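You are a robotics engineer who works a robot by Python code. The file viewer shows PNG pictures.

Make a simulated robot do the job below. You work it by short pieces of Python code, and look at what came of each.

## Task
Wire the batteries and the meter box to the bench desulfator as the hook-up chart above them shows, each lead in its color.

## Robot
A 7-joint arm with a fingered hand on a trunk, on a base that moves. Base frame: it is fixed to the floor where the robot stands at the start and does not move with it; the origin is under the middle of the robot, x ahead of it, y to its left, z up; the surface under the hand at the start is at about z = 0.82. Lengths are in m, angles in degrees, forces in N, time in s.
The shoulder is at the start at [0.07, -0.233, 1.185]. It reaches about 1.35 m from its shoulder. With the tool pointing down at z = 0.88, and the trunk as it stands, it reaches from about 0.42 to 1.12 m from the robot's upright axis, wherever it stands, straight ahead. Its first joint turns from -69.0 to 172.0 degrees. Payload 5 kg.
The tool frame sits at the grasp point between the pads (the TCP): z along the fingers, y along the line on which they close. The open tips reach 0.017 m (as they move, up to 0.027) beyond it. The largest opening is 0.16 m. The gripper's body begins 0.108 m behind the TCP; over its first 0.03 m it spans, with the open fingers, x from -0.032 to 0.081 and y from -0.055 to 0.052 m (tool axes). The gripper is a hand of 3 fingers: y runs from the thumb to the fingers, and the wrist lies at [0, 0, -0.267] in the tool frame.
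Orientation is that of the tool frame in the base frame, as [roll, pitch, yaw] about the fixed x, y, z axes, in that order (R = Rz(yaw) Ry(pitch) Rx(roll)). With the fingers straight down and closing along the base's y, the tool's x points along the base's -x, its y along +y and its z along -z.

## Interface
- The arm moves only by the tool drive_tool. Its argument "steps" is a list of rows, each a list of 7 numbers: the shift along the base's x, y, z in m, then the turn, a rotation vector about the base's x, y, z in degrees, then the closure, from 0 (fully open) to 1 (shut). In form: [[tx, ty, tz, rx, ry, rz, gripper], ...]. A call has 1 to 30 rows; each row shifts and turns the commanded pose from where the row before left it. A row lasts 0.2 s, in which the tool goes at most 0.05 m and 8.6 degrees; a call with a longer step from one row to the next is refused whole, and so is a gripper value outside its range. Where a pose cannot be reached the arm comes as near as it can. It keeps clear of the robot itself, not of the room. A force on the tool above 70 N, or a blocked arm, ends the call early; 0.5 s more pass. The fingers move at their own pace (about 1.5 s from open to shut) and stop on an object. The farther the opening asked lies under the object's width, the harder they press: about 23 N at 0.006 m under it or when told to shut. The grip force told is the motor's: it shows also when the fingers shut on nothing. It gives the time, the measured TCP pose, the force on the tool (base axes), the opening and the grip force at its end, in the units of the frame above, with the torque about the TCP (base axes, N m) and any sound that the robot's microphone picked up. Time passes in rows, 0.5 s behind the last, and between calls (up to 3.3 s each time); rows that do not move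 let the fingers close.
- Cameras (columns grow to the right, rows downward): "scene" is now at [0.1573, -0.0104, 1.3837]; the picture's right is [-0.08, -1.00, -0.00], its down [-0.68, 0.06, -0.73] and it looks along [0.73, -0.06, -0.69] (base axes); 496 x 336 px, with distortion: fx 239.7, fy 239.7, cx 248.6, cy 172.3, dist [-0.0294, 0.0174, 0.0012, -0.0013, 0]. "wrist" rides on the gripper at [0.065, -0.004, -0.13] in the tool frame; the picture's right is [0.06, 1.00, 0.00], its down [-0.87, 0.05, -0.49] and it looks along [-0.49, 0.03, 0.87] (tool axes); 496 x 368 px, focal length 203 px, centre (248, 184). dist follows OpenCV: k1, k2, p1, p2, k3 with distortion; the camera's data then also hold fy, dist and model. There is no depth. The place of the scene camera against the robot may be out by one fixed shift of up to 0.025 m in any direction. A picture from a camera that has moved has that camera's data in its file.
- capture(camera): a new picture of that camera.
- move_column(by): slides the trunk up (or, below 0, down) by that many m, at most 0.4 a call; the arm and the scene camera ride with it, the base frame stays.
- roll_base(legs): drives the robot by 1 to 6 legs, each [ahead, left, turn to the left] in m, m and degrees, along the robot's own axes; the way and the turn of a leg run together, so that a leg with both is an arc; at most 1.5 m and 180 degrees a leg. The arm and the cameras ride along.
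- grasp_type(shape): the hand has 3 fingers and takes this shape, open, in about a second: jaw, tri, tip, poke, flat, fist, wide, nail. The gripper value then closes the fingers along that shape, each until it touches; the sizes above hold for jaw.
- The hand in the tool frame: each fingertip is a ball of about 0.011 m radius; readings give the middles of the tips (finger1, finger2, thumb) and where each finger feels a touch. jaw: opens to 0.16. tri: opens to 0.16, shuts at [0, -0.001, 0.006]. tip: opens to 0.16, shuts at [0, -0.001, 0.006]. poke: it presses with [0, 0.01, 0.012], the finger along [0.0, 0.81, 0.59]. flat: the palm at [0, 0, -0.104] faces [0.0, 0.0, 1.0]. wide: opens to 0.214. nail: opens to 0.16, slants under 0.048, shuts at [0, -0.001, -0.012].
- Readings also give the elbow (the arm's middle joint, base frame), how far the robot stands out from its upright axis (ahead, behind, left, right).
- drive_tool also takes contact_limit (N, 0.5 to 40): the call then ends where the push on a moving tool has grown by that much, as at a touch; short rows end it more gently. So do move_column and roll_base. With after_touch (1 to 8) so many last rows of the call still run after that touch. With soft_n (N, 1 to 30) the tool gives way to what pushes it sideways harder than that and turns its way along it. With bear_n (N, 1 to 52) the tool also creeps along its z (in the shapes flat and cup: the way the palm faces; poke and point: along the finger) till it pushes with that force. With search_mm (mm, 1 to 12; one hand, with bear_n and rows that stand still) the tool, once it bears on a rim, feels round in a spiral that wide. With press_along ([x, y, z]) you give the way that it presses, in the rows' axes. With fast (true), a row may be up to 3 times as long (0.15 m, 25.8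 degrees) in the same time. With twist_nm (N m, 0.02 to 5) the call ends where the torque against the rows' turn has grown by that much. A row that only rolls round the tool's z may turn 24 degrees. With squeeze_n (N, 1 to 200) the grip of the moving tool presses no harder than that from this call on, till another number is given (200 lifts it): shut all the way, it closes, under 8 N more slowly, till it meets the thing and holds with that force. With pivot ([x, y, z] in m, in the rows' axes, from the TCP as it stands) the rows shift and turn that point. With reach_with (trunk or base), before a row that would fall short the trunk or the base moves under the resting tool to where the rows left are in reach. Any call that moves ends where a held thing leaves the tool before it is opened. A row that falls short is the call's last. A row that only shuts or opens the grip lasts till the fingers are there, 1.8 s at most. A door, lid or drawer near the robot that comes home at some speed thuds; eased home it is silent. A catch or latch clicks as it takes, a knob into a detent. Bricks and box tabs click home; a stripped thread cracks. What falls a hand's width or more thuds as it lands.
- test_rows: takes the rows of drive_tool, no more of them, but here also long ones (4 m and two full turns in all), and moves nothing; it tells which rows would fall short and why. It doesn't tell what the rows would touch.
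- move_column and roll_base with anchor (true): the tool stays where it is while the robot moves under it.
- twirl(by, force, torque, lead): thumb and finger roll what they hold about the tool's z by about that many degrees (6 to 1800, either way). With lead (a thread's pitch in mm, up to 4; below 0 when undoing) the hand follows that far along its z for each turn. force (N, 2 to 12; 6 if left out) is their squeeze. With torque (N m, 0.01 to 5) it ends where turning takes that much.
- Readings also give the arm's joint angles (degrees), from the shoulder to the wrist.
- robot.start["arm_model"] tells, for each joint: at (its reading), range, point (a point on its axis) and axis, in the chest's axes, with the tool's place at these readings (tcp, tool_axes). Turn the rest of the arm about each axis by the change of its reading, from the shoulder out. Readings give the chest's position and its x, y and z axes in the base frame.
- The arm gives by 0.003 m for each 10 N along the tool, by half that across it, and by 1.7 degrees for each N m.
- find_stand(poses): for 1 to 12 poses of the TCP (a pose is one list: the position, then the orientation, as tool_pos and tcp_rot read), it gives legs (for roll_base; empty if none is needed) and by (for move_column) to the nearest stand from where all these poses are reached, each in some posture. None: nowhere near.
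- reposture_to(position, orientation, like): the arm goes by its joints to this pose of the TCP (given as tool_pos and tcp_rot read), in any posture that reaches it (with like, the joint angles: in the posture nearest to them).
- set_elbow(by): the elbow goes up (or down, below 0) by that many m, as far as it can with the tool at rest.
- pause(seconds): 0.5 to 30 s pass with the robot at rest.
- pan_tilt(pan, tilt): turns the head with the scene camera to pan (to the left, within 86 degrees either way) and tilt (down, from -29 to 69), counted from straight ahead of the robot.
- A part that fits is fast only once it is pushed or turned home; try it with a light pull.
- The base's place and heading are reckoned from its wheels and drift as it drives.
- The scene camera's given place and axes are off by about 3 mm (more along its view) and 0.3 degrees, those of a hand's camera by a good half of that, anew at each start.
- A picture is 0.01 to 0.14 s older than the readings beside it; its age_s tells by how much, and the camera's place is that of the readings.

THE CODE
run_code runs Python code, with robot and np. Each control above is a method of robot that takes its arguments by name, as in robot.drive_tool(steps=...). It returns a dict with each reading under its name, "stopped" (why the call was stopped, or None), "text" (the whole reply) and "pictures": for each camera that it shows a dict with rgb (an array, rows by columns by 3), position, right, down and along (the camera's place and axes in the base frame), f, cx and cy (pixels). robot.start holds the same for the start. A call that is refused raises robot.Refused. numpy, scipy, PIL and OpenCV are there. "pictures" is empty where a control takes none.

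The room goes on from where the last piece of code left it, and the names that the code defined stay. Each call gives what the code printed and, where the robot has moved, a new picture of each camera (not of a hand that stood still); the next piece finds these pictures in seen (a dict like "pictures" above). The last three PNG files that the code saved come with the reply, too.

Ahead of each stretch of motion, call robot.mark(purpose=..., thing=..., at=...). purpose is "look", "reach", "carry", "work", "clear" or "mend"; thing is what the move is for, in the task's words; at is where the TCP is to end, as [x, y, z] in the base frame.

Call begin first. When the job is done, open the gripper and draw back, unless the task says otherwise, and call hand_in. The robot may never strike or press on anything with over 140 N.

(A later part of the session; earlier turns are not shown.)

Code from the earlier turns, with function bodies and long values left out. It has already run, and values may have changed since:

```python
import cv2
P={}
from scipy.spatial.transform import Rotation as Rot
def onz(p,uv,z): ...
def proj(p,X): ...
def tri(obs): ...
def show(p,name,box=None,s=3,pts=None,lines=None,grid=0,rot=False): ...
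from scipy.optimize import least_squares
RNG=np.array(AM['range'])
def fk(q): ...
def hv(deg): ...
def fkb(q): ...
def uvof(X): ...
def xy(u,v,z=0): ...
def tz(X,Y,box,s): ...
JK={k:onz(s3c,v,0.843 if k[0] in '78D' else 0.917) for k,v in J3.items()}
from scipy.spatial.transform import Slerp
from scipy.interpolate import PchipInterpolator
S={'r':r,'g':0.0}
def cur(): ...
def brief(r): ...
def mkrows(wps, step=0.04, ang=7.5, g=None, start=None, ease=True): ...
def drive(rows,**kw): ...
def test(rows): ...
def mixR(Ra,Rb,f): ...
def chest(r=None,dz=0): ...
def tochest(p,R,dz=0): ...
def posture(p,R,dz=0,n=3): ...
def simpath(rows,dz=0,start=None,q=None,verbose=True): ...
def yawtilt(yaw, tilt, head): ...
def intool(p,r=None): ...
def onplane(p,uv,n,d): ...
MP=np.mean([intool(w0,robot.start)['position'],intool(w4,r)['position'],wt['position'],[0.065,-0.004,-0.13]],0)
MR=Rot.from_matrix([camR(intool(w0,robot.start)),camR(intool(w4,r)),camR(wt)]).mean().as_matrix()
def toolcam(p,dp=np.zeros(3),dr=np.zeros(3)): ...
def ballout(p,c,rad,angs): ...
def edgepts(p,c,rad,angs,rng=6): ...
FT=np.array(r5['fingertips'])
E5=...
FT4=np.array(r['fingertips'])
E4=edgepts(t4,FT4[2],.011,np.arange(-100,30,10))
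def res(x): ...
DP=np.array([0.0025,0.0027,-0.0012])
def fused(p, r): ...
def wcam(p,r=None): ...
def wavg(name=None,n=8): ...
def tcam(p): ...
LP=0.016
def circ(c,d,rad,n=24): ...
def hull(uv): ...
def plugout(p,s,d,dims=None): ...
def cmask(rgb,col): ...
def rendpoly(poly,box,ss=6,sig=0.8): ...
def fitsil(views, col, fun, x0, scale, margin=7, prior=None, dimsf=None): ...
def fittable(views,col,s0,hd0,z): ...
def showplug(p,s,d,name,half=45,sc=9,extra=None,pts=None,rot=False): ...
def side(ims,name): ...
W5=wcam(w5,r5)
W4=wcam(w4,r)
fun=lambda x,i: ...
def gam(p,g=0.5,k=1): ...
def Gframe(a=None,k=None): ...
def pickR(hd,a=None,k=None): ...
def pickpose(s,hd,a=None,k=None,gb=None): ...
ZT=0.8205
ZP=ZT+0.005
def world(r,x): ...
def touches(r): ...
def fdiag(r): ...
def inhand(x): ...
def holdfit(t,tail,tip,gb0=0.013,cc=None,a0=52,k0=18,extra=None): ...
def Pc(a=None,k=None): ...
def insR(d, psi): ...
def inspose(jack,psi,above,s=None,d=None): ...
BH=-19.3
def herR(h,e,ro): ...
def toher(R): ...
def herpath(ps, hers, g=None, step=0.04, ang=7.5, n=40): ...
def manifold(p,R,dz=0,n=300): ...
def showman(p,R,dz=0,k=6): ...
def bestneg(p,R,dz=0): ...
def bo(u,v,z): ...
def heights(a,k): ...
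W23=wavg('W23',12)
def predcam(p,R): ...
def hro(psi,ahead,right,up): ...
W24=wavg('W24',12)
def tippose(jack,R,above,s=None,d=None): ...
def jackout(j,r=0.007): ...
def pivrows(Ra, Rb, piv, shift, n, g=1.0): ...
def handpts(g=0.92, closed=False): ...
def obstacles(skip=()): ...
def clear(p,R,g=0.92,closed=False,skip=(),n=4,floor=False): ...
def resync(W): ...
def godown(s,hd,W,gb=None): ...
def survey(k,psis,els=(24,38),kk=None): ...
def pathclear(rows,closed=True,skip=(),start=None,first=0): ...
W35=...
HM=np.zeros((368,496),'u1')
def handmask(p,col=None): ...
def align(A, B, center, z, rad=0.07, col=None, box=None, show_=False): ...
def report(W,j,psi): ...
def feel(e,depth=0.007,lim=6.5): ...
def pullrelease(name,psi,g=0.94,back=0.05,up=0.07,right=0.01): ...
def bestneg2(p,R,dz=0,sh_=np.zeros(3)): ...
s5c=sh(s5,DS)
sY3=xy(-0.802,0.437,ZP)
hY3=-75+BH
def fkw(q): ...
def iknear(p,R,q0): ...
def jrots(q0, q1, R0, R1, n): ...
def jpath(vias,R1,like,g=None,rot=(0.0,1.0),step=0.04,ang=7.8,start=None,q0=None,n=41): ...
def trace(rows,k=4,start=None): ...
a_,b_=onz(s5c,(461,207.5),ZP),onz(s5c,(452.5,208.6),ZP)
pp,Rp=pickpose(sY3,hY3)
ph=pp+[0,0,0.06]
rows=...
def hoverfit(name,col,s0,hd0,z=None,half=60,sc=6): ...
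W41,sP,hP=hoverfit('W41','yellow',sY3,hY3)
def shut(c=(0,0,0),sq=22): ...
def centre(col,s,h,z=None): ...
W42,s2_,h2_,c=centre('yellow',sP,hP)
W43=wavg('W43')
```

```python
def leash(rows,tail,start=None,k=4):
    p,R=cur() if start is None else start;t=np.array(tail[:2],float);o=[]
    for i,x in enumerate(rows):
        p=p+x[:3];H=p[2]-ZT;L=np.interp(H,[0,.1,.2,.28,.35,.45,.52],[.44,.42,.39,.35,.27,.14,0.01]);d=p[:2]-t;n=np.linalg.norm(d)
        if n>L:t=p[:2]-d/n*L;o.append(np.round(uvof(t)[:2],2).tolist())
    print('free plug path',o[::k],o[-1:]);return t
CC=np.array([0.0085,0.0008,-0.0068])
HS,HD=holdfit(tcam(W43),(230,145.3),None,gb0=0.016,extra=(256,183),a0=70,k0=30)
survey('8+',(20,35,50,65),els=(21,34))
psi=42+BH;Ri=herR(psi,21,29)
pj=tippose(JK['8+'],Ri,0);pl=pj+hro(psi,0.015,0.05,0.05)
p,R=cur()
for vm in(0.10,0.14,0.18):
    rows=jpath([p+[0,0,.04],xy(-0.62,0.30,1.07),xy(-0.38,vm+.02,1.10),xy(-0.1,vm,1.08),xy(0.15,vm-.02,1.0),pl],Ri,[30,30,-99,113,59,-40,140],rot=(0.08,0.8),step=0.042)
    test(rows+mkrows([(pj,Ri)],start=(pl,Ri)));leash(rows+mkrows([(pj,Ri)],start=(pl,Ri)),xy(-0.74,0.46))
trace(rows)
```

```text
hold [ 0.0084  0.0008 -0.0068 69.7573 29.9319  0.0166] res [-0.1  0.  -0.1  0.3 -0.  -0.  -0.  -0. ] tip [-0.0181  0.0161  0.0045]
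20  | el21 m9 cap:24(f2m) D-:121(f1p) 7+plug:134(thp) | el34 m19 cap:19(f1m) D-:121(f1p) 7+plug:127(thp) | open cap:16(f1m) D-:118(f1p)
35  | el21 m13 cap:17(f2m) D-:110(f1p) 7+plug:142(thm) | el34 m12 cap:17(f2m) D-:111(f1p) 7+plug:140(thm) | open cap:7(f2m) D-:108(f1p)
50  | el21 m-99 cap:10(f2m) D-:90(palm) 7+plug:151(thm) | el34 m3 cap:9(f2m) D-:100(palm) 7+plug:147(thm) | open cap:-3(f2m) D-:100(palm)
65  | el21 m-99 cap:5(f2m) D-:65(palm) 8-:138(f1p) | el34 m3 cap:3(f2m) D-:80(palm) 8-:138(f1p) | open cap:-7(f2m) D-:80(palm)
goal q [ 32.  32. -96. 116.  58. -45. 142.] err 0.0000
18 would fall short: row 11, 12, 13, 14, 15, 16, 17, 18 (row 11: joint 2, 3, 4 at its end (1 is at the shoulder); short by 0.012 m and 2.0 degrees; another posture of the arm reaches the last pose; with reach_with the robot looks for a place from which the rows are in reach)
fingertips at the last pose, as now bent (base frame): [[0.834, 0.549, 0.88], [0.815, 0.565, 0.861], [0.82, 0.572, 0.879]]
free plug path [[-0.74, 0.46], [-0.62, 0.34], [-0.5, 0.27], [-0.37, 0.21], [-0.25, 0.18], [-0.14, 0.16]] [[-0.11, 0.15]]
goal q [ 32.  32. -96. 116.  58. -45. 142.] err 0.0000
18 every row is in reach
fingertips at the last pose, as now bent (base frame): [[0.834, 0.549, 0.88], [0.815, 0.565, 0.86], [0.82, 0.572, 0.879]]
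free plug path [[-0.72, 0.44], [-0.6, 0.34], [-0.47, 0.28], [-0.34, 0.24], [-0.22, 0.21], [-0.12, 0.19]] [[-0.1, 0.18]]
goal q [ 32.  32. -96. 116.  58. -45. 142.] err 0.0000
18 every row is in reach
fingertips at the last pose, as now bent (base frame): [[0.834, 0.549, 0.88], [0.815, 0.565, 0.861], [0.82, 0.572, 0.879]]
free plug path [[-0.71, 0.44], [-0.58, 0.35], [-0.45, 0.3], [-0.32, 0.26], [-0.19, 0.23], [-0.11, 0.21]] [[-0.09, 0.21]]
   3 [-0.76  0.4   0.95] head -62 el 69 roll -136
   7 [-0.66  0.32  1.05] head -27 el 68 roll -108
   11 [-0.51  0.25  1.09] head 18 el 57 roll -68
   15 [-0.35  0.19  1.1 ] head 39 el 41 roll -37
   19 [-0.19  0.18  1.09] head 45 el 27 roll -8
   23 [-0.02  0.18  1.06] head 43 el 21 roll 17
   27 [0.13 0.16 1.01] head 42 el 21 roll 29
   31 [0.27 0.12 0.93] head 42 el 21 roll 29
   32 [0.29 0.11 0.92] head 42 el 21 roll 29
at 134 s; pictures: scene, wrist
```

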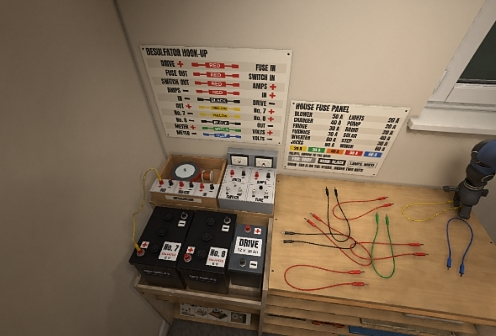

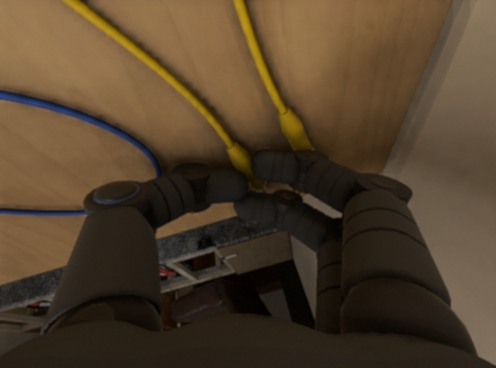

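```python
h0=toher(R);h7=toher(Ri);print(h0,h7)
psi=38+BH;Ri=herR(psi,21,29);h7=toher(Ri);pj=tippose(JK['8+'],Ri,0);pl=pj+hro(psi,0.015,0.05,0.05)
ps=[p,p+[0,0,.04],xy(-0.62,0.28,1.06),xy(-0.38,0.12,1.09),xy(-0.1,0.07,1.06),xy(0.14,0.05,1.0),pl]
hs=[h0,h0,(-25+BH,68,-105),(55+BH,48,-30),(70+BH,28,5),(58+BH,22,22),h7]
rows=herpath(ps,hs,step=0.045,ang=8.0);r2=rows+mkrows([(pj,Ri)],start=(pl,Ri));print(len(rows),simpath(r2,verbose=False));test(r2);leash(r2,xy(-0.74,0.46));print(pathclear(rows))
```

```text
[ -92.3426   69.0304 -144.3219] [22.7 21.  29. ]
32 (array([  8.4755,  21.9377, -72.9163, 111.1644,  51.9528, -34.309 , 126.1596]), (np.float64(7.014849957836441e-16), np.float64(3.681979018857021)))
17 every row is in reach
fingertips at the last pose, as now bent (base frame): [[0.833, 0.548, 0.88], [0.815, 0.566, 0.861], [0.821, 0.572, 0.879]]
free plug path [[-0.71, 0.43], [-0.59, 0.32], [-0.46, 0.24], [-0.32, 0.18], [-0.19, 0.15], [-0.12, 0.14]] [[-0.11, 0.14]]
(0, ('Bwall', (0.0502, 'f1p')))
at 134 s; pictures: scene, wrist
```

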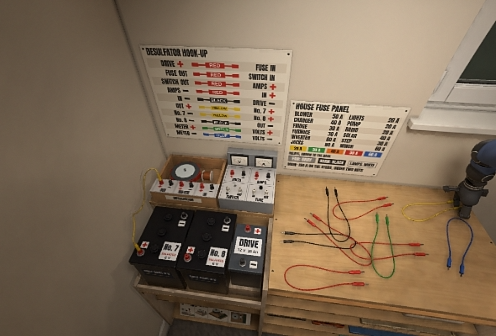

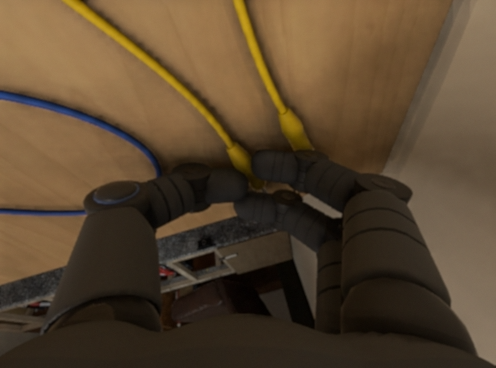

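```python
def lookshow(name,k,g=.6):
    W=wavg(name,12);uv=proj(W,JK[k]+[0,0,VB]);print('jack predicted',uv)
    side([show(gam(W,g),None,(220,132,276,202),10,grid=5),show(gam(W,g),None,(uv[0]-25,uv[1]-22,uv[0]+30,uv[1]+33),11,grid=5)],'a.png');return W
VB=0.0035  # the tops look this much higher in the wrist camera than they feel
for k in JK:
    if k[0] not in '78D':JK[k]=JK[k]*[1,1,0]+[0,0,0.9137]
robot.mark(purpose="carry", thing="yellow lead to No. 8 +", at=list(map(float,pl)))
r=drive(rows);fdiag(r);print(r['elbow'])
W44=lookshow('W44','8+')
```

```text
pos [0.8207, 0.4933, 0.9504] rot [-130.9, -55.7, -27.4] F [1.6, -0.5, -0.8] M [-0.02, 0.0, -0.04] open 0.0 gf 15.6 q [50.5, 34.0, -121.9, 124.9, 73.1, -47.1, 142.6] STOP: None
    fingertips: [[0.0149, 0.0108, -0.0113], [-0.015, 0.0016, -0.014], [-0.0005, -0.0093, -0.0135]]
    touch: [[0.012, 0.0041, -0.0065], -, [0.0044, -0.0025, -0.008]]
    joints allow a turn about the tool's z of: [30.0, -310.0]
pos [0.8642, 0.5306, 0.9166] rot [-129.0, -54.7, -37.7] F [0.8, -0.2, 0.2] M [0.02, -0.01, -0.01] open 0.0 gf 14.5 q [44.0, 26.6, -113.1, 115.6, 78.0, -51.3, 139.8] STOP: None
    fingertips: [[0.0149, 0.0108, -0.0113], [-0.015, 0.0016, -0.014], [-0.0005, -0.0093, -0.0135]]
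    touch: [[0.0115, 0.0035, -0.0062], -, [0.0028, -0.0032, -0.0084]]
    joints allow a turn about the tool's z of: [30.0, -310.0]
    f1 z 0.9280 ('touch rel', array([ 0.0021,  0.0092, -0.0014]), 'z 0.9267')
    f2 z 0.9087 
    th z 0.9253 ('touch rel', array([ 0.0067, -0.005 , -0.0019]), 'z 0.9234')
[0.6515, 0.0061, 1.1055]
jack predicted [238.0069 248.6643]
at 144 s; pictures: scene, wrist, a.png
```

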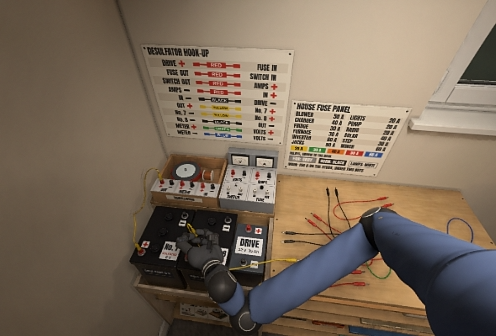

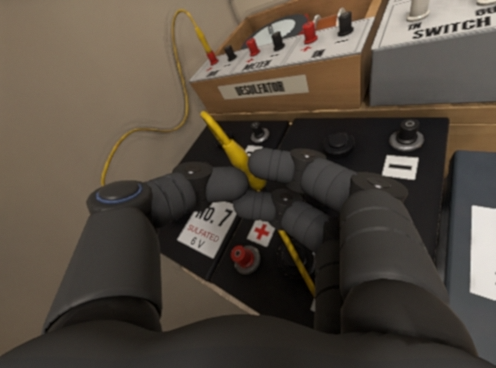

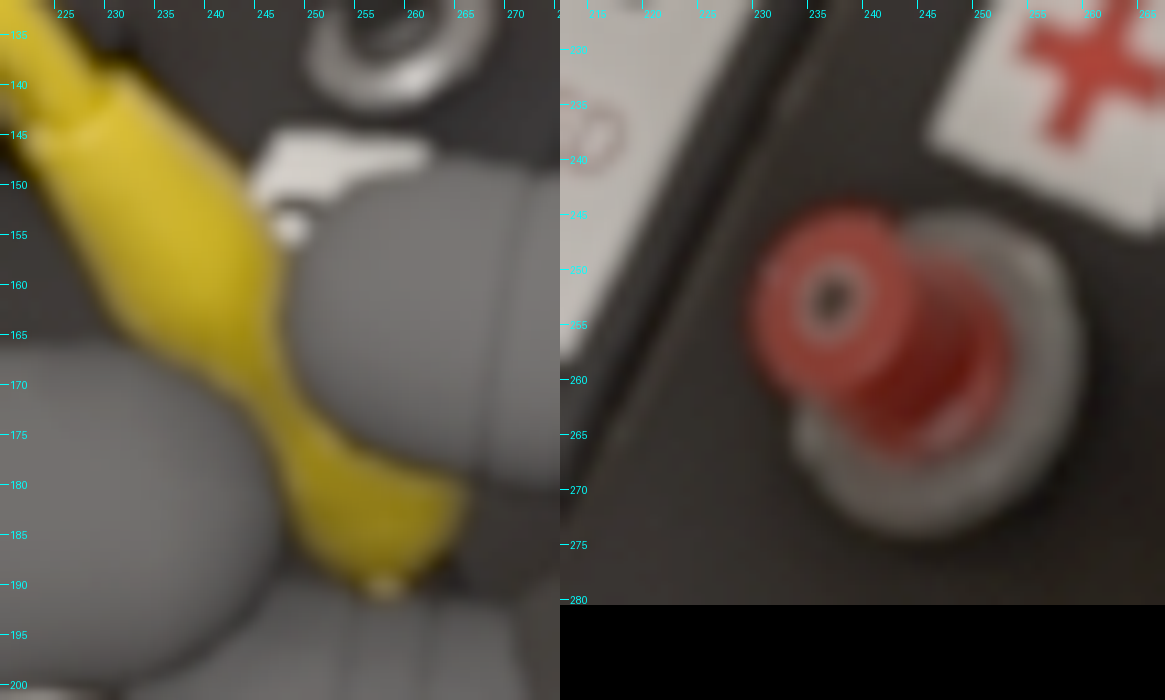

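```python
def setcc(r=None):
    global CC
    t=touches(r or S['r']);CC=(np.array(t[0])+np.array(t[2]))/2*0.5+0.5*np.array([0.008,0.0008,-0.0065]);return CC
def setjack(k,W,uv):
    z=JK[k][2];X=onz(W,uv,z+VB);X[2]=z;print(k,'moved mm',np.round((X-JK[k])*1e3,1));JK[k]=X
def hovertip(k,psi,W,tilt=4,elmin=14,above=0.007):
    a=np.degrees(np.arccos(HD[2]));kk=np.degrees(np.arctan2(HD[1],-HD[0]));Ri=herR(psi,max(90-a+tilt,elmin),kk)
    ph=tippose(JK[k],Ri,above);print('el %.0f'%toher(Ri)[1],clear(ph-[0,0,above+.006],Ri,closed=True,skip=(k,)))
    rows=mkrows([(ph+[0,0,0.02],Ri),(ph,Ri)],step=0.02,start=resync(W));return rows,ph,Ri
def hovershow(name,k,W0,psi,col,z,box,rad=0.08):
    W=wavg(name,12);dx=align(W0,W,JK[k],z,rad,col,box);j=JK[k]+dx;e=report(W,j,psi)
    side([show(gam(W,.6),None,(218,130,284,206),10,grid=5,lines=jackout(j+[0,0,VB])[:2]+list(plugout(tcam(W),HS,HD))),show(gam(W,.6),None,(218,130,284,206),10,grid=5)],'a.png');return W,j,e
setcc();HS,HD=holdfit(tcam(W44),(227,141),None,gb0=0.017,extra=(257.5,184.7),a0=78,k0=32)
setjack('8+',W44,(237.4,252.7))
rows,ph,Ri=hovertip('8+',psi,W44,tilt=7);test(rows+[[0,0,-0.02,0,0,0,1.0]])
```

```text
hold [ 0.0081  0.001  -0.0067 81.9255 33.4205  0.0155] res [ 0.9  0.8  0.4 -0.8 -0.1  0.2 -0.3  0.3] tip [-0.0179  0.0181 -0.0022]
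8+ moved mm [-3.8 -0.1  0. ]
el 15 [('cap', (0.0139, 'f2m')), ('D-', (0.1078, 'f1p')), ('7+plug', (0.1442, 'thm')), ('7+', (0.1469, 'thm'))]
6 every row is in reach
fingertips at the last pose, as now bent (base frame): [[0.833, 0.547, 0.867], [0.817, 0.567, 0.848], [0.823, 0.57, 0.866]]
at 144 s; pictures: scene, wrist
```

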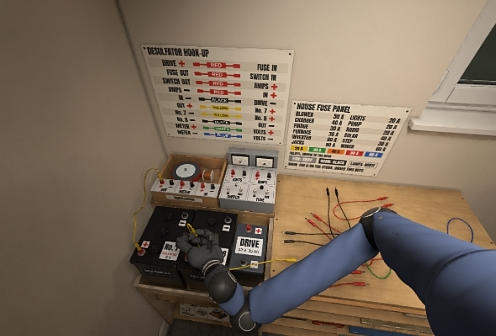

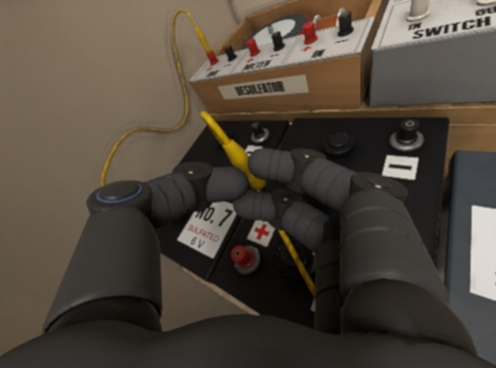

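```python
robot.mark(purpose="carry", thing="yellow lead to No. 8 +", at=list(map(float,ph)))
drive(rows)
BATB=(0.03,0.51,0.035,0.28)
W45,j,e=hovershow('W45','8+',W44,psi,'yellow',0.824,BATB,0.14)
```

```text
pos [0.835, 0.5689, 0.8775] rot [-116.1, -53.4, -50.1] F [-0.2, 0.3, 0.0] M [0.02, -0.04, -0.01] open 0.0 gf 9.5 q [27.4, 24.0, -99.9, 108.6, 72.6, -35.6, 139.3] STOP: None
    fingertips: [[0.0149, 0.0108, -0.0113], [-0.015, 0.0016, -0.014], [-0.0002, -0.0098, -0.0137]]
    touch: [[0.0107, 0.0037, -0.0058], -, [0.0031, -0.0031, -0.0084]]
    joints allow a turn about the tool's z of: [40.0, -310.0]
align mm [-1.54  0.32 -0.21] ncc 0.97 n 6474
tip->jack ahead -0.5 right -2.8 down 8.0 mm pin lean ahead -7.1 right -0.3 deg
at 145 s; pictures: scene, wrist, a.png
```

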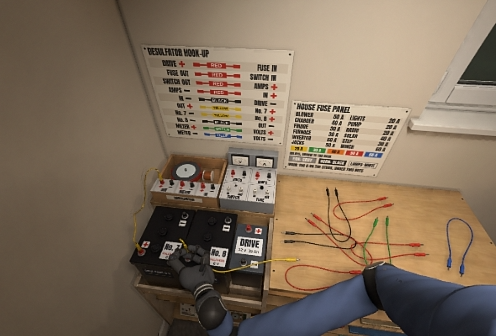

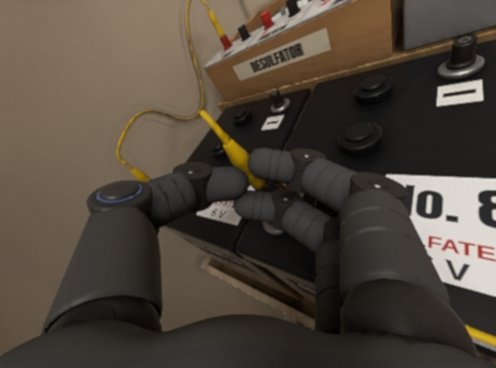

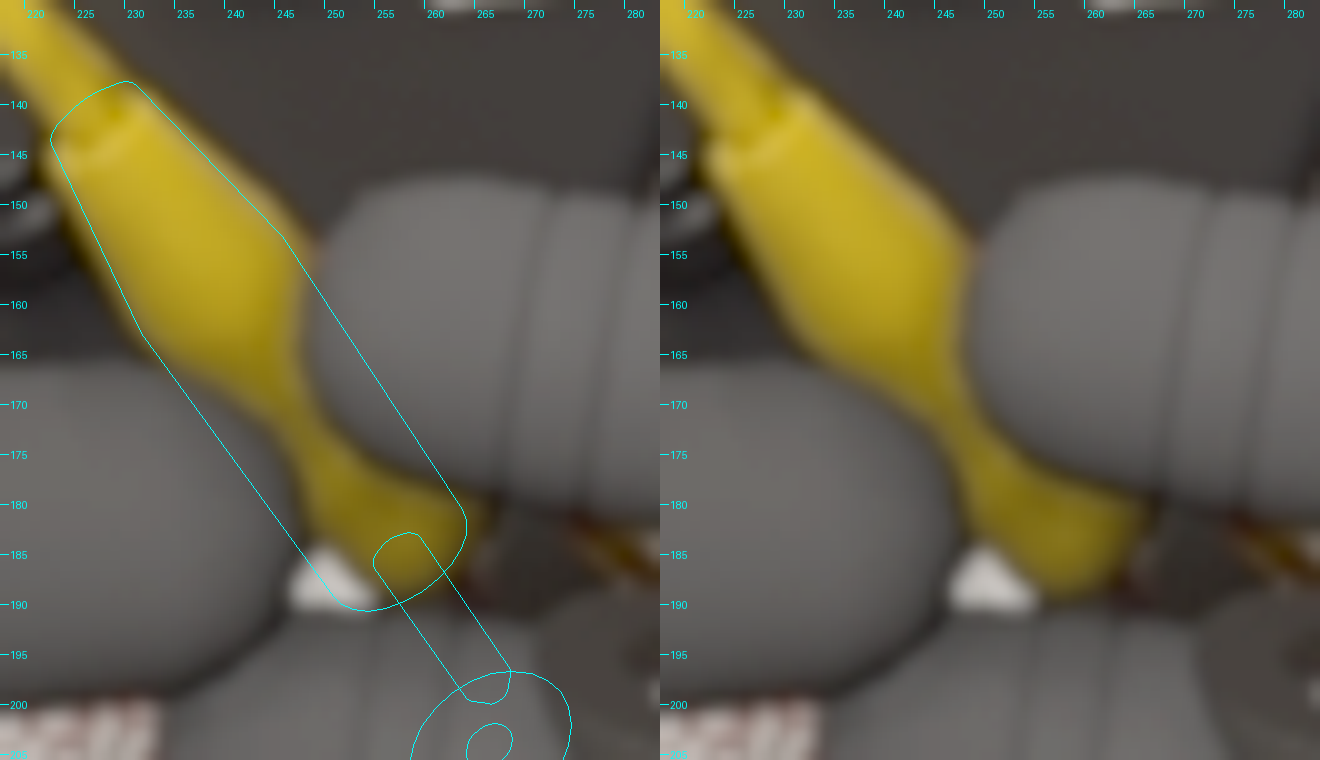

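```python
HS,HD=holdfit(tcam(W45),(227.2,141),None,gb0=0.0165,extra=(258.5,184.3),a0=78,k0=32)
e=report(W45,j,psi);print('meas-target',W45['tp']-ph)
r=drive([[float(e[0]*.4),float(e[1]*.4),-0.002,0,0,0,1.0]]*2)
W46=wavg('W46',12);j=JK['8+']+align(W44,W46,JK['8+'],0.824,0.14,'yellow',BATB);e=report(W46,j,psi)
robot.mark(purpose="work", thing="yellow plug into No. 8 +", at=list(map(float,ph-[0,0,0.023])))
r=feel(e*[.7,.7,1],0.006);fdiag(r)
W47,j,e=hovershow('W47','8+',W44,psi,'yellow',0.824,BATB,0.14)
```

```text
hold [ 0.0083  0.0013 -0.0066 82.0837 34.3455  0.0156] res [ 1.3  1.4  0.5 -0.5 -0.2  0.2 -0.6  0.5] tip [-0.0175  0.019  -0.0022]
tip->jack ahead -0.5 right -3.8 down 7.9 mm pin lean ahead -7.2 right 0.6 deg
meas-target [-0.0001 -0.0023  0.0008]
pos [0.8338, 0.5702, 0.8737] rot [-116.1, -53.3, -49.9] F [0.4, 0.4, -0.8] M [0.03, 0.05, 0.02] open 0.0 gf 15.6 q [24.4, 24.1, -96.2, 108.5, 69.8, -33.9, 138.5] STOP: None
    fingertips: [[0.0149, 0.0108, -0.0113], [-0.015, 0.0016, -0.014], [-0.0001, -0.0098, -0.0131]]
    touch: [[0.0108, 0.0037, -0.0065], -, [0.0047, -0.0029, -0.0073]]
    joints allow a turn about the tool's z of: [40.0, -310.0]
align mm [-1.45  0.5   0.23] ncc 0.97 n 5666
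tip->jack ahead 0.7 right -2.2 down 4.3 mm pin lean ahead -7.3 right 0.6 deg
pos [0.8338, 0.5706, 0.8681] rot [-116.2, -53.3, -49.8] F [-0.4, 0.1, 0.5] M [0.0, 0.02, 0.01] open 0.0 gf 5.1 q [24.1, 24.0, -95.9, 107.9, 69.3, -33.7, 139.0] STOP: stopped in row 8: the force on the tool changed by as much as was asked; the commanded pose now lies on the row's line, as far along as the tool got
    fingertips: [[0.0144, 0.0103, -0.011], [-0.015, 0.0032, -0.0142], [-0.0001, -0.0105, -0.0114]]
    touch: [[0.0109, 0.0043, -0.0051], -, [0.0045, -0.0031, -0.009]]
    joints allow a turn about the tool's z of: [40.0, -310.0]
    stopped in row 8: the force on the tool changed by as much as was asked; the commanded pose now lies on the row's line, as far along as the tool got
    f1 z 0.8770 ('touch rel', array([ 0.0033,  0.0084, -0.0011]), 'z 0.8759')
    f2 z 0.8581 
    th z 0.8767 ('touch rel', array([ 0.0049, -0.0075, -0.0009]), 'z 0.8757')
align mm [-2.04  0.64  0.41] ncc 0.97 n 5018
tip->jack ahead 0.2 right -1.9 down -1.1 mm pin lean ahead -7.3 right 0.6 deg
at 149 s; pictures: scene, wrist, a.png
```

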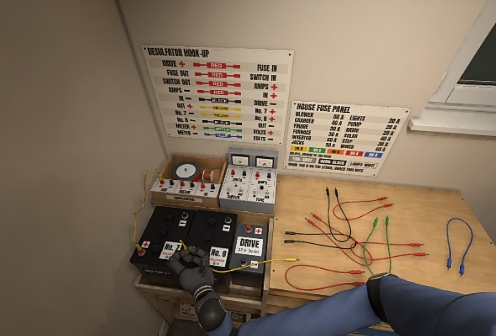

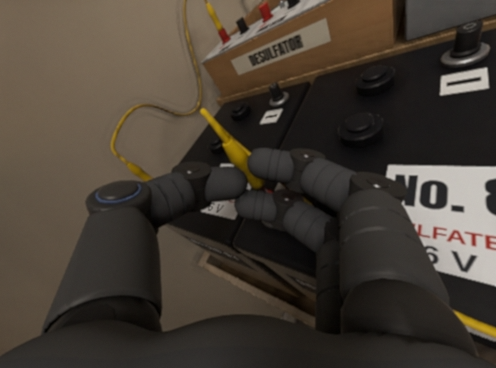

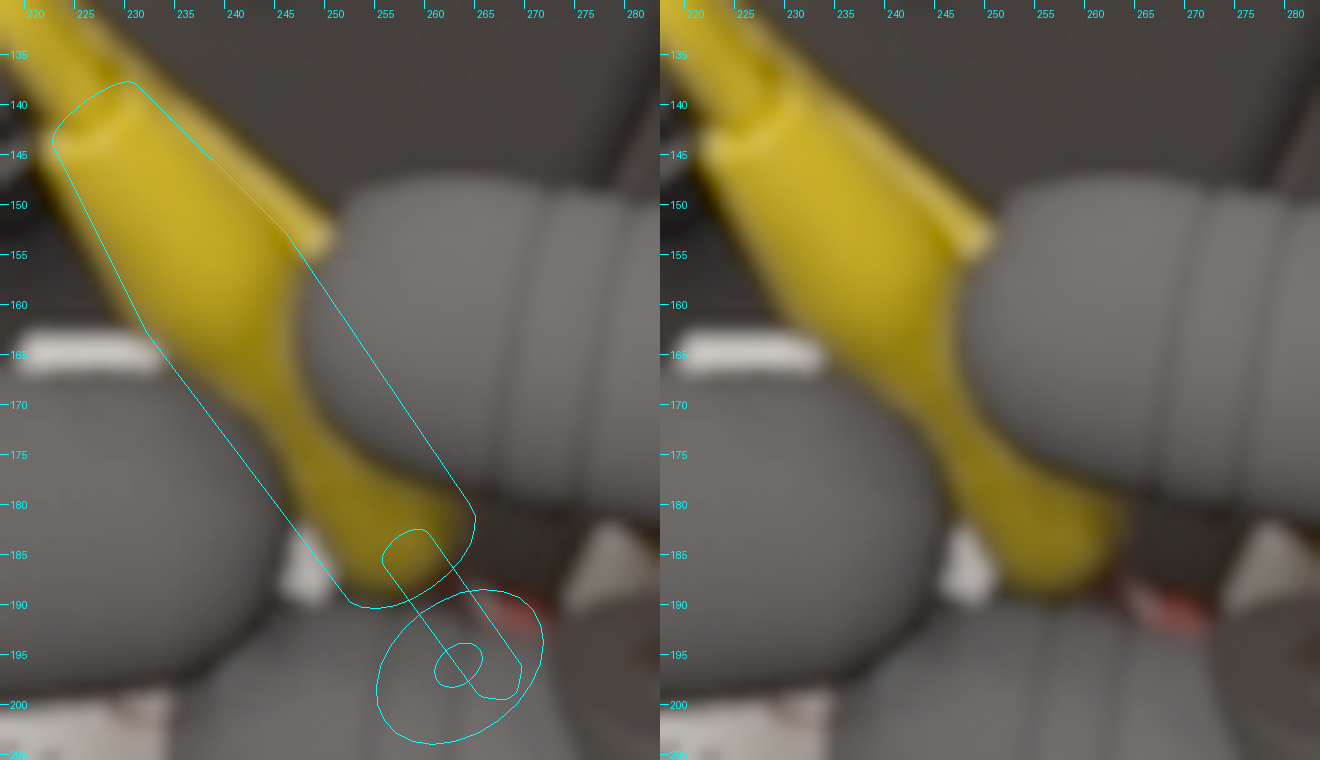

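```python
HS,HD=holdfit(tcam(W47),(226.5,140.5),None,gb0=0.0155,extra=(256.8,183.7),a0=78,k0=32);e=report(W47,j,psi)
def straighten(W,j,depth,lim=10,n=4):
    cp=HS-(HS-CC)@HD*HD;pw=W['tp']+W['tR']@cp;d_=(j-pw)[:2];tipz=(W['tp']+W['tR']@(HS+LP*HD))[2];dz=j[2]-depth-tipz-0.001
    print('pinch shift',np.round(d_*1e3,1),'dz %.1f'%(dz*1e3))
    return drive([[float(d_[0]/n),float(d_[1]/n),float(dz/n),0,0,0,1.0]]*n,contact_limit=lim,squeeze_n=22)
r=straighten(W47,j,0.006);fdiag(r)
W48,j,e=hovershow('W48','8+',W44,psi,'yellow',0.824,BATB,0.14)
```

```text
hold [ 0.008   0.001  -0.0067 80.1022 33.0406  0.0146] res [ 0.8  0.9  0.4 -0.4 -0.1  0.1 -0.4  0.3] tip [-0.0173  0.0175 -0.0014]
tip->jack ahead -0.8 right -0.8 down -0.3 mm pin lean ahead -5.4 right -0.7 deg
pinch shift [-3.8 -0.1] dz -6.7
pos [0.8313, 0.5718, 0.8661] rot [-116.1, -53.3, -49.8] F [-0.6, 0.0, 1.4] M [-0.03, 0.0, -0.02] open 0.0 gf 5.0 q [23.7, 24.0, -95.7, 107.8, 69.3, -33.3, 138.8] STOP: stopped in row 4: the force on the tool changed by as much as was asked; the commanded pose now lies on the row's line, as far along as the tool got
    fingertips: [[0.0144, 0.0103, -0.011], [-0.0148, 0.0034, -0.0129], [-0.0004, -0.0106, -0.0115]]
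    touch: [[0.0096, 0.0031, -0.005], -, [0.0066, -0.0042, -0.0068]]
    joints allow a turn about the tool's z of: [40.0, -310.0]
    stopped in row 4: the force on the tool changed by as much as was asked; the commanded pose now lies on the row's line, as far along as the tool got
    f1 z 0.8750 ('touch rel', array([ 0.0027,  0.0101, -0.0016]), 'z 0.8734')
    f2 z 0.8558 
    th z 0.8745 ('touch rel', array([ 0.0078, -0.0071,  0.0009]), 'z 0.8754')
align mm [-3.21  1.83  2.8 ] ncc 0.97 n 4177
tip->jack ahead 0.3 right -0.6 down -5.2 mm pin lean ahead -5.3 right -0.7 deg
at 150 s; pictures: scene, wrist, a.png
```

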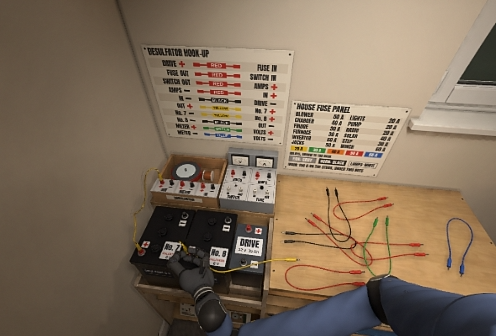

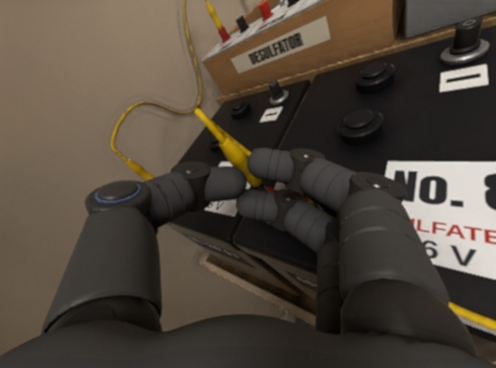

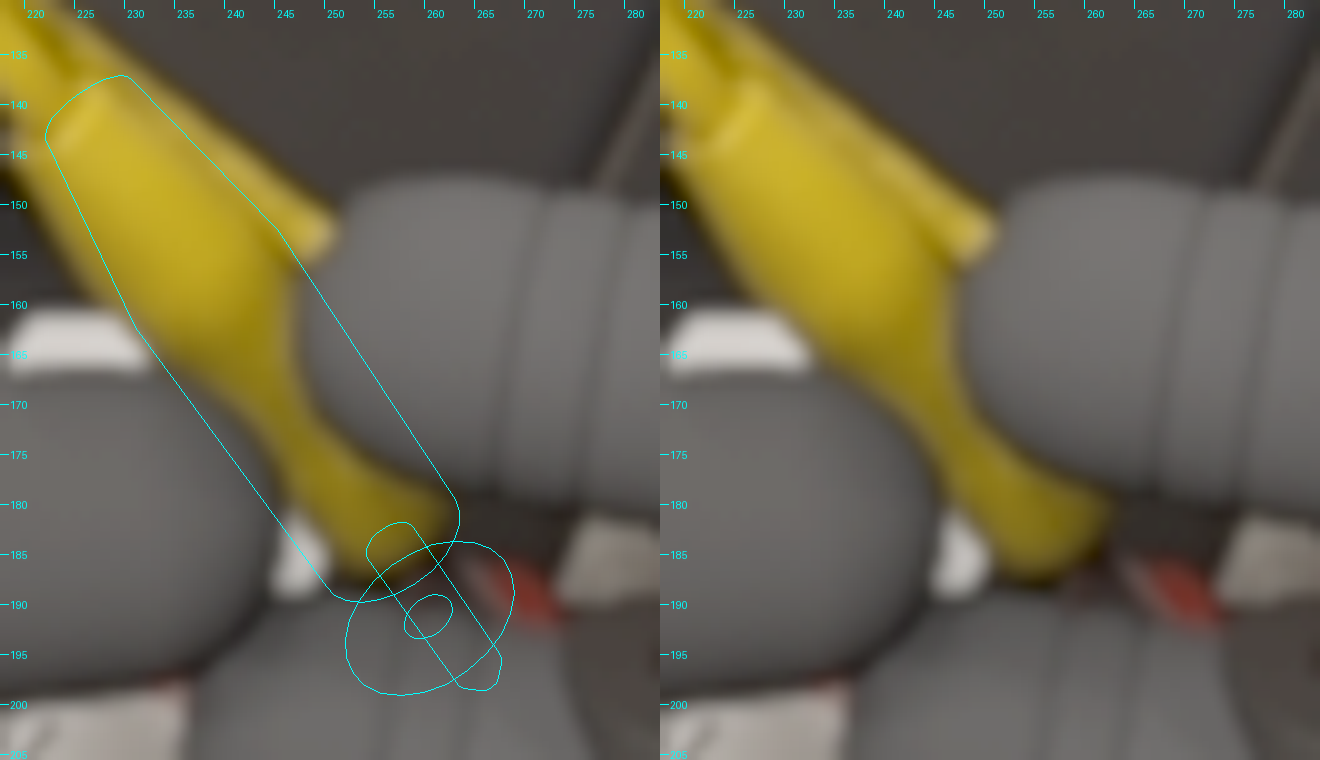

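```python
W48=wavg('W48',32)
def enh(p,box,s=16):
    a=p['rgb'][box[1]:box[3],box[0]:box[2]].astype(float);k=255/np.percentile(a.max(2),97);return show(gam(p,.75,k),None,box,s,grid=5)
side([enh(W,(244,172,278,200),13) for W in(W43,W45,W47,W48)],'a.png')
for W in(W45,W46,W47,W48):print(W['tp'],toher(W['tR']))
```

```text
[0.8359 0.5679 0.8773] [18.4536 15.1781 33.6946]
[0.8344 0.5692 0.8742] [18.5839 15.2179 33.7705]
[0.8342 0.5698 0.869 ] [18.5604 15.268  33.7597]
[0.8318 0.5707 0.8665] [18.5875 15.2041 33.7576]
at 150 s; pictures: a.png
```

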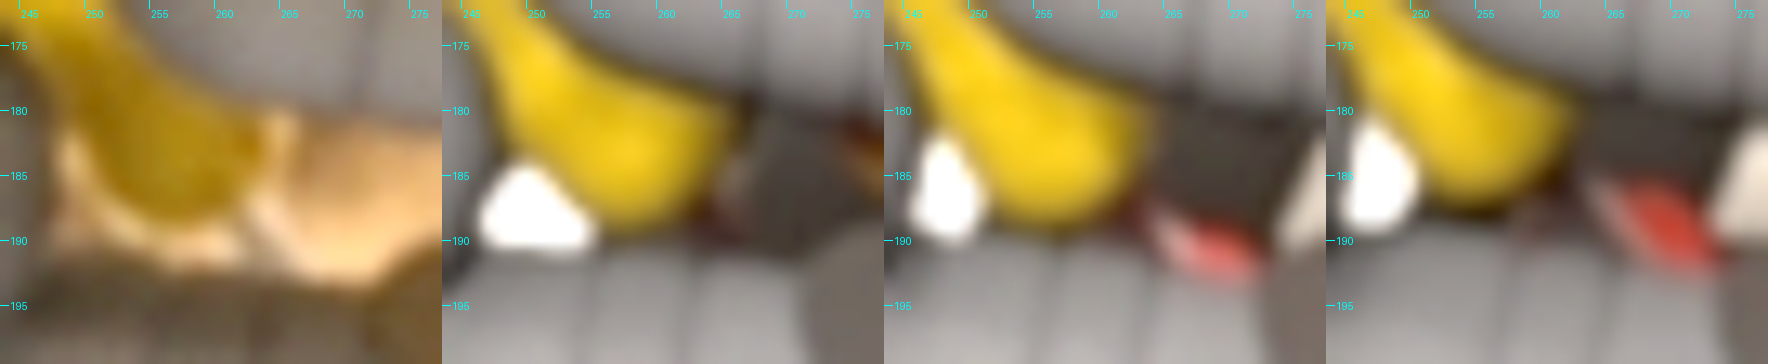

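```python
r=drive([[0,0,0,0,0,0,1.0]]*3,squeeze_n=30);fdiag(r)
```

```text
pos [0.8312, 0.5719, 0.8661] rot [-116.1, -53.3, -49.9] F [0.2, 0.1, 1.4] M [-0.03, 0.0, 0.0] open 0.0 gf 5.7 q [23.7, 24.0, -95.8, 107.8, 69.3, -33.2, 138.9] STOP: None
    mean force: [0.14, -0.19, 0.83]
    fingertips: [[0.0144, 0.0103, -0.011], [-0.0148, 0.0034, -0.0129], [-0.0004, -0.0106, -0.0115]]
    touch: [[0.01, 0.004, -0.0056], -, [0.0061, -0.0038, -0.007]]
    joints allow a turn about the tool's z of: [40.0, -310.0]
    f1 z 0.8750 ('touch rel', array([ 0.0024,  0.0089, -0.0016]), 'z 0.8734')
    f2 z 0.8558 
    th z 0.8745 ('touch rel', array([ 0.0075, -0.0073,  0.0004]), 'z 0.8749')
at 151 s; pictures: scene, wrist
```

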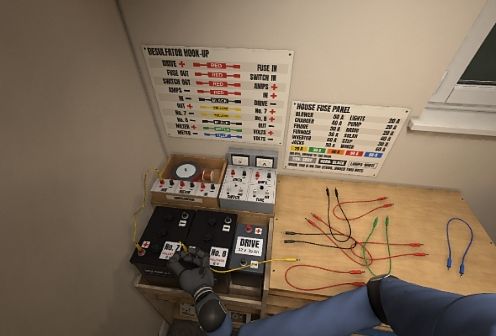

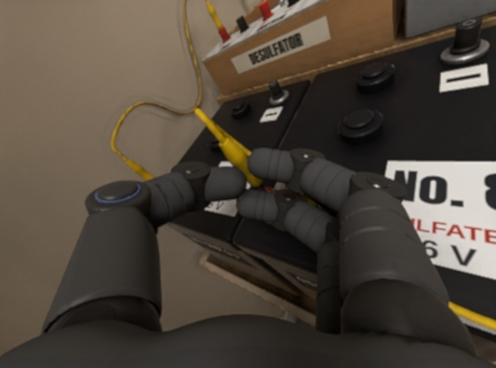

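```python
HS,HD=holdfit(tcam(W48),(223.7,138.8),None,gb0=0.013,extra=(256.8,182),a0=78,k0=35)
R=W48['tR'];cp=HS-(HS-CC)@HD*HD;print('pinch-jack',W48['tp']+R@cp-(JK['8+']+[-0.0018,0.0005,0]),R@HD)
R2=herR(psi,27,33)
r=drive(pivrows(R,R2,cp,[-0.001,0,0],6),bear_n=5,press_along=[0,0,-1]);fdiag(r)
W49=wavg('W49',16);print('pinch-jack',W49['tp']+W49['tR']@cp-(JK['8+']+[-0.0018,0.0005,0]))
show(gam(W49,.6),'a.png',(212,128,284,206),9,grid=5)
```

```text
hold [ 0.0081  0.0012 -0.0067 81.5398 35.6074  0.013 ] res [ 0.9  1.1  0.4  0.  -0.2  0.1 -0.5  0.4] tip [-0.0152  0.0179 -0.0024]
pinch-jack [0.0014 0.001  0.0281] [-0.101  -0.0677 -0.9926]
pos [0.8301, 0.5722, 0.864] rot [-132.9, -48.7, -36.3] F [0.6, 0.5, 2.8] M [-0.05, 0.04, -0.01] open 0.0 gf 8.2 q [24.6, 24.4, -92.5, 112.3, 64.7, -47.7, 136.4] STOP: None
    fingertips: [[0.0144, 0.0103, -0.011], [-0.0148, 0.0034, -0.0129], [-0.0004, -0.0106, -0.0115]]
    touch: [[0.0111, 0.0025, -0.0056], -, [0.0067, -0.0049, -0.0054]]
    joints allow a turn about the tool's z of: [60.0, -320.0]
    f1 z 0.8748 ('touch rel', array([ 0.0025,  0.0097, -0.0011]), 'z 0.8736')
    f2 z 0.8570 
    th z 0.8740 ('touch rel', array([ 0.0092, -0.006 , -0.0002]), 'z 0.8738')
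pinch-jack [0.0024 0.002  0.0277]
at 153 s; pictures: scene, wrist, a.png
```

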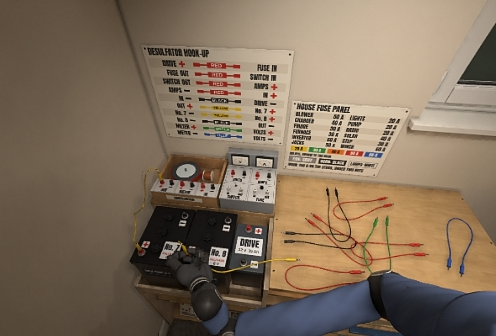

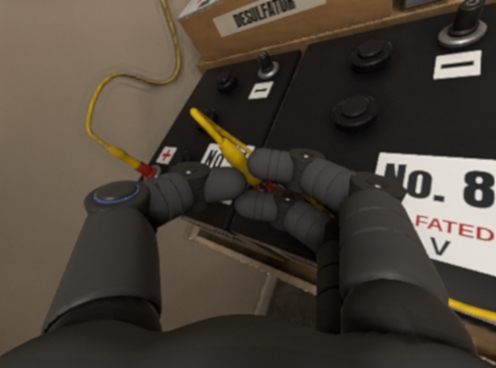

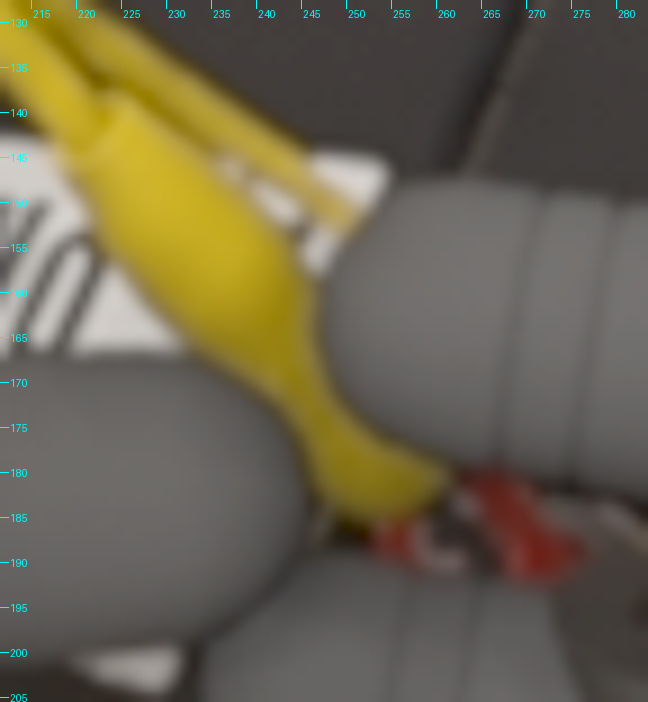

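```python
def findhole(W,X0,search=7,white=False):
    uv=proj(W,X0);J=np.array([(proj(W,X0+e*1e-3)-uv)/1e-3 for e in np.eye(3)[:2]]).T;Ji=np.linalg.inv(J)
    if not(8<uv[0]<488 and 8<uv[1]<360):return None,0
    G=W['rgb'][...,1].astype('f4');h=int(np.ceil(0.0062*np.linalg.svd(J)[1][0]))+1;ss=4
    g=(np.arange(-h*ss,h*ss+1))/ss;xx,yy=np.meshgrid(g,g);rr=np.linalg.norm(np.stack([xx,yy],-1)@Ji.T,axis=-1)
    T=np.where(rr<0.002,0.0,np.where(rr<0.0036,0.8 if white else 1.0,1.0 if white else 0.3)).astype('f4');T=cv2.GaussianBlur(T,(0,0),0.9*ss);M=(rr<0.0056).astype('f4')
    g2=np.arange(-(h+search)*ss,(h+search)*ss+1)/ss;X2,Y2=np.meshgrid(g2+uv[0],g2+uv[1])
    I=cv2.remap(G,X2.astype('f4'),Y2.astype('f4'),cv2.INTER_CUBIC,borderMode=cv2.BORDER_REPLICATE)
    T=(T-(T*M).sum()/M.sum())*M;c=lambda a,b:cv2.matchTemplate(a,b,cv2.TM_CCORR)
    num=c(I,T);var=c(I*I,M)-c(I,M)**2/M.sum();ncc=num/np.sqrt(np.maximum(var,1e-3)+M.sum()*1.0)/np.sqrt((T*T).sum())
    y,x=np.unravel_index(np.argmax(ncc),ncc.shape);return uv+np.array([x,y])/ss-search,float(ncc.max())
WN=[k for k in P if k[0]=='W' and int(k[1:])>=22];OBS=[]
for n in WN:
    W=P[n];o=''
    for k,j in JK.items():
        X=j+[0,0,VB];uv=proj(W,X);c=(X-W['position'])
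        if c@W['along']<0.05 or -c[2]/np.linalg.norm(c)<0.42 or np.linalg.norm(c)>0.36 or not(8<uv[0]<488 and 8<uv[1]<360) or HM[int(uv[1]),int(uv[0])]:continue
        q,s_=findhole(W,X,8,k[0] in'SF')
        if s_>0.72:OBS.append((n,k,q));o+=' %s(%.1f,%.1f|%.2f)'%(k,*(q-uv),s_)
    if o:print(n,o)
```

```text
W22  D+(-2.2,-3.8|0.82)
W23  SWI(0.0,0.0|0.99) SWO(0.0,0.2|0.99)
W24  7-(-1.2,2.5|0.73) 7+(0.5,0.5|0.93)
W29  7-(-2.5,3.8|0.90)
W30  8-(-2.0,-2.2|0.96)
W31  8-(-5.5,-1.2|0.85)
W35  OUT+(0.2,0.0|0.85) OUT-(0.0,0.0|0.97)
W37  MET+(-6.5,-2.5|0.79)
W38  MET+(-7.5,-1.5|0.73)
W40  IN+(-1.8,-0.5|0.94)
W44  7-(1.5,2.8|0.91) 8-(-2.2,4.8|0.87) 8+(0.0,0.0|0.94)
W45  8-(-2.5,7.2|0.83)
W46  8-(-3.0,7.2|0.83)
at 153 s; pictures: none, as the robot has not moved
```

```python
OBS2=[o for o in OBS if not(o[0] in('W24',) and o[1]=='7-') and o[0] not in('W38',)]
OBS2+=[('W23','7+',(263.7,260.7)),('W24','7-',(402.3,134.6)),('W23','8-',(397.7,145.7)),('W23','OUT+',(214,141.5)),('W23','IN+',(282.5,104.3)),('W23','MET+',(243.3,125.7)),
 ('W23','bO+',(219.5,142)),('W24','bO+',(325.5,17.5)),('W35','bO+',(239.2,249.3)),('W24','bO-',(364,16.5)),('W35','bO-',(277.3,261.7)),('W23','lab',(414,157)),('W30','lab',(250.3,56.7)),
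 ('W4','t1',(31,13.5)),('W5','t1',(245,107)),('W6','t1',(226,115)),('W7','t1',(234.5,141.8)),('W4','t2',(29.5,42.3)),('W5','t2',(206.3,104)),('W10','t2',(165.5,97)),('W12','t2',(213.5,114.5)),('W13','t2',(234.3,147.5))]
P['W4']=W4;P['W5']=W5
ZK={'7+':.846,'7-':.846,'8-':.846,'8+':.846,'D+':.846,'OUT+':.9137,'OUT-':.9137,'IN+':.9137,'MET+':.9137,'SWI':.9137,'SWO':.9137,'lab':.8205,'t1':.8255,'t2':.8255}
def bundle(usez=True,usef=True):
    vs=sorted({o[0] for o in OBS2});ks=sorted({o[1] for o in OBS2})
    X0=np.array([onz(P[[o for o in OBS2 if o[1]==k][0][0]],[o for o in OBS2 if o[1]==k][0][2],ZK.get(k,.895)) for k in ks])
    def res(x):
        dp=x[:3]*1e-3;dr=x[3:6]*1e-3;Rm=MR@Rot.from_rotvec(dr).as_matrix();pv=x[8:8+6*len(vs)].reshape(-1,6);X=X0+x[8+6*len(vs):].reshape(-1,3)*1e-3
        dR=Rot.from_rotvec(pv[:,3:]*1e-3).as_matrix();o=[]
        for n,k,uv in OBS2:
            i=vs.index(n);W=P[n];R=dR[i]@W['tR'];c=(X[ks.index(k)]-(W['tp']+pv[i,:3]*1e-3+R@(MP+dp)))@(R@Rm)
            o+=list((np.array([c[0]/c[2]*202.7+248,c[1]/c[2]*202.7+184])-uv)/.5)
        o+=list((pv/[.6,.6,.6,2,2,2]).ravel())+list(x[:3]/2.5)+list(x[3:6]/3.5)
        o+=[(X[i,2]-ZK[k])/(.001 if usez else .02) for i,k in enumerate(ks) if k in ZK]
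        if usef:
            for E,c,rad in[(E5[0],FT[0],x[6]),(E5[1],FT[1],x[6]),(E5[2],FT[2],x[7]),(E4,FT4[2],x[7])]:
                v=np.c_[(E-[248,184])/202.7,np.ones(len(E))]@Rm.T;v/=np.linalg.norm(v,axis=1)[:,None]
                o+=list((np.linalg.norm(np.cross(c-MP-dp,v),axis=1)*1e3-rad)/1.2)
        o+=[(x[6]-10.5)/1,(x[7]-11.7)/1]
        return np.array(o)
    x0=np.zeros(8+6*len(vs)+3*len(ks));x0[:3]=DP*1e3;x0[6:8]=10.5,11.7
    f=least_squares(res,x0,loss='soft_l1',f_scale=1.5);X=X0+f.x[8+6*len(vs):].reshape(-1,3)*1e-3
    cov=np.linalg.inv(f.jac.T@f.jac)
    print('dp',f.x[:3],'+-',np.sqrt(np.diag(cov))[:3],'dr',f.x[3:6],'rad',f.x[6:8],'rms px %.2f'%(np.sqrt(np.mean(f.fun[:2*len(OBS2)]**2))*.5),'pose rms',np.round(np.sqrt(np.mean(f.x[8:8+6*len(vs)].reshape(-1,6)**2,0)),2))
    print('  ',{k:round(X[i,2],4) for i,k in enumerate(ks)});return f.x,dict(zip(ks,X))
bundle(False,False);bundle(False,True);xb,XB=bundle(True,True)
```

```text
dp [ 2.5871  1.1232 -2.4966] +- [0.7848 1.0119 1.05  ] dr [-0.4224  3.1164 -2.3873] rad [10.5 11.7] rms px 0.12 pose rms [0.21 0.16 0.11 0.2  0.28 0.27]
   {'7+': np.float64(0.8481), '7-': np.float64(0.8457), '8+': np.float64(0.846), '8-': np.float64(0.8472), 'D+': np.float64(0.846), 'IN+': np.float64(0.9165), 'MET+': np.float64(0.915), 'OUT+': np.float64(0.9116), 'OUT-': np.float64(0.9137), 'SWI': np.float64(0.9137), 'SWO': np.float64(0.9137), 'bO+': np.float64(0.8982), 'bO-': np.float64(0.8979), 'lab': np.float64(0.8206), 't1': np.float64(0.8285), 't2': np.float64(0.8276)}
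dp [ 2.846   2.2716 -2.0169] +- [0.4932 0.5328 0.5889] dr [ 0.3873  2.2463 -3.0968] rad [10.0712 11.9811] rms px 0.12 pose rms [0.2  0.2  0.15 0.21 0.25 0.25]
   {'7+': np.float64(0.8471), '7-': np.float64(0.8455), '8+': np.float64(0.846), '8-': np.float64(0.8469), 'D+': np.float64(0.846), 'IN+': np.float64(0.9161), 'MET+': np.float64(0.9148), 'OUT+': np.float64(0.9111), 'OUT-': np.float64(0.9137), 'SWI': np.float64(0.9137), 'SWO': np.float64(0.9137), 'bO+': np.float64(0.898), 'bO-': np.float64(0.8977), 'lab': np.float64(0.8203), 't1': np.float64(0.8282), 't2': np.float64(0.8274)}
dp [ 2.9086  2.0986 -1.66  ] +- [0.4676 0.5192 0.5147] dr [-0.2532  3.4276 -2.2169] rad [10.0886 12.14  ] rms px 0.15 pose rms [0.23 0.21 0.17 0.26 0.38 0.4 ]
   {'7+': np.float64(0.8461), '7-': np.float64(0.8456), '8+': np.float64(0.846), '8-': np.float64(0.8466), 'D+': np.float64(0.846), 'IN+': np.float64(0.9144), 'MET+': np.float64(0.9139), 'OUT+': np.float64(0.9134), 'OUT-': np.float64(0.9137), 'SWI': np.float64(0.9137), 'SWO': np.float64(0.9137), 'bO+': np.float64(0.8977), 'bO-': np.float64(0.8975), 'lab': np.float64(0.8204), 't1': np.float64(0.827), 't2': np.float64(0.8262)}
at 153 s; pictures: none, as the robot has not moved
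```

```python
DP=xb[:3]*1e-3;DRm=xb[3:6]*1e-3;MRC=MR@Rot.from_rotvec(DRm).as_matrix();VB=0.0
def recam(q):
    q['position']=q['tp']+q['tR']@(MP+DP);q['right'],q['down'],q['along']=(q['tR']@MRC).T;return q
def wcam(p,r=None):
    r=r or S['r'];t,R=fused(p,r);q=dict(p);q['tp']=t;q['tR']=R;q['r']={k:v for k,v in r.items() if k!='pictures'};return recam(q)
def tcam(p): return toolcam(p,DP,DRm)
def predcam(p,R):
    q=dict(W23);q['tp']=p;q['tR']=R;return recam(q)
for k,q in P.items():
    if 'tp' in q:recam(q)
for k in JK:
    if k in XB:JK[k]=np.array([*XB[k][:2],ZK[k]])
print('panel',tri([(W35,(233.3,267.2)),(W24,(318.5,28)),(W23,(221.3,150))]))
setjack('8+',W44,(237.4,252.7))
for W in(W45,W47):print(align(W44,W,JK['8+'],0.8205,0.14,'yellow',BATB))
dx=align(W44,W49,JK['8+'],0.8205,0.14,'yellow',BATB);print('pred hole',proj(W49,JK['8+']+dx))
HS,HD=holdfit(tcam(W49),(221.5,140.5),None,gb0=0.012,extra=(254.7,180),a0=75,k0=38)
j=JK['8+']+dx;e=report(W49,j,psi)
show(gam(W49,.6),'a.png',(212,128,284,206),9,grid=5,lines=jackout(j)[:2]+list(plugout(tcam(W49),HS,HD)))
```

```text
panel (array([1.1482, 0.6615, 0.8966]), [array([-0.2,  0.1]), array([0.1, 0.1]), array([-0. , -0.1])])
8+ moved mm [-0.4 -0.2  0. ]
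align mm [-0.05  0.84 -0.77] ncc 0.97 n 6588
[-0.      0.0008 -0.0008]
align mm [ 0.22  1.72 -1.31] ncc 0.97 n 5084
[ 0.0002  0.0017 -0.0013]
align mm [1.37 0.08 2.48] ncc 0.88 n 2340
pred hole [262.1999 184.2722]
hold [ 0.0078  0.0007 -0.0068 74.6421 36.0409  0.0114] res [ 0.4  0.3  0.2 -0.3 -0.   0.  -0.1  0.2] tip [-0.0136  0.0162  0.0005]
tip->jack ahead 6.9 right 0.3 down -1.5 mm pin lean ahead -11.2 right 3.2 deg
at 153 s; pictures: a.png
```

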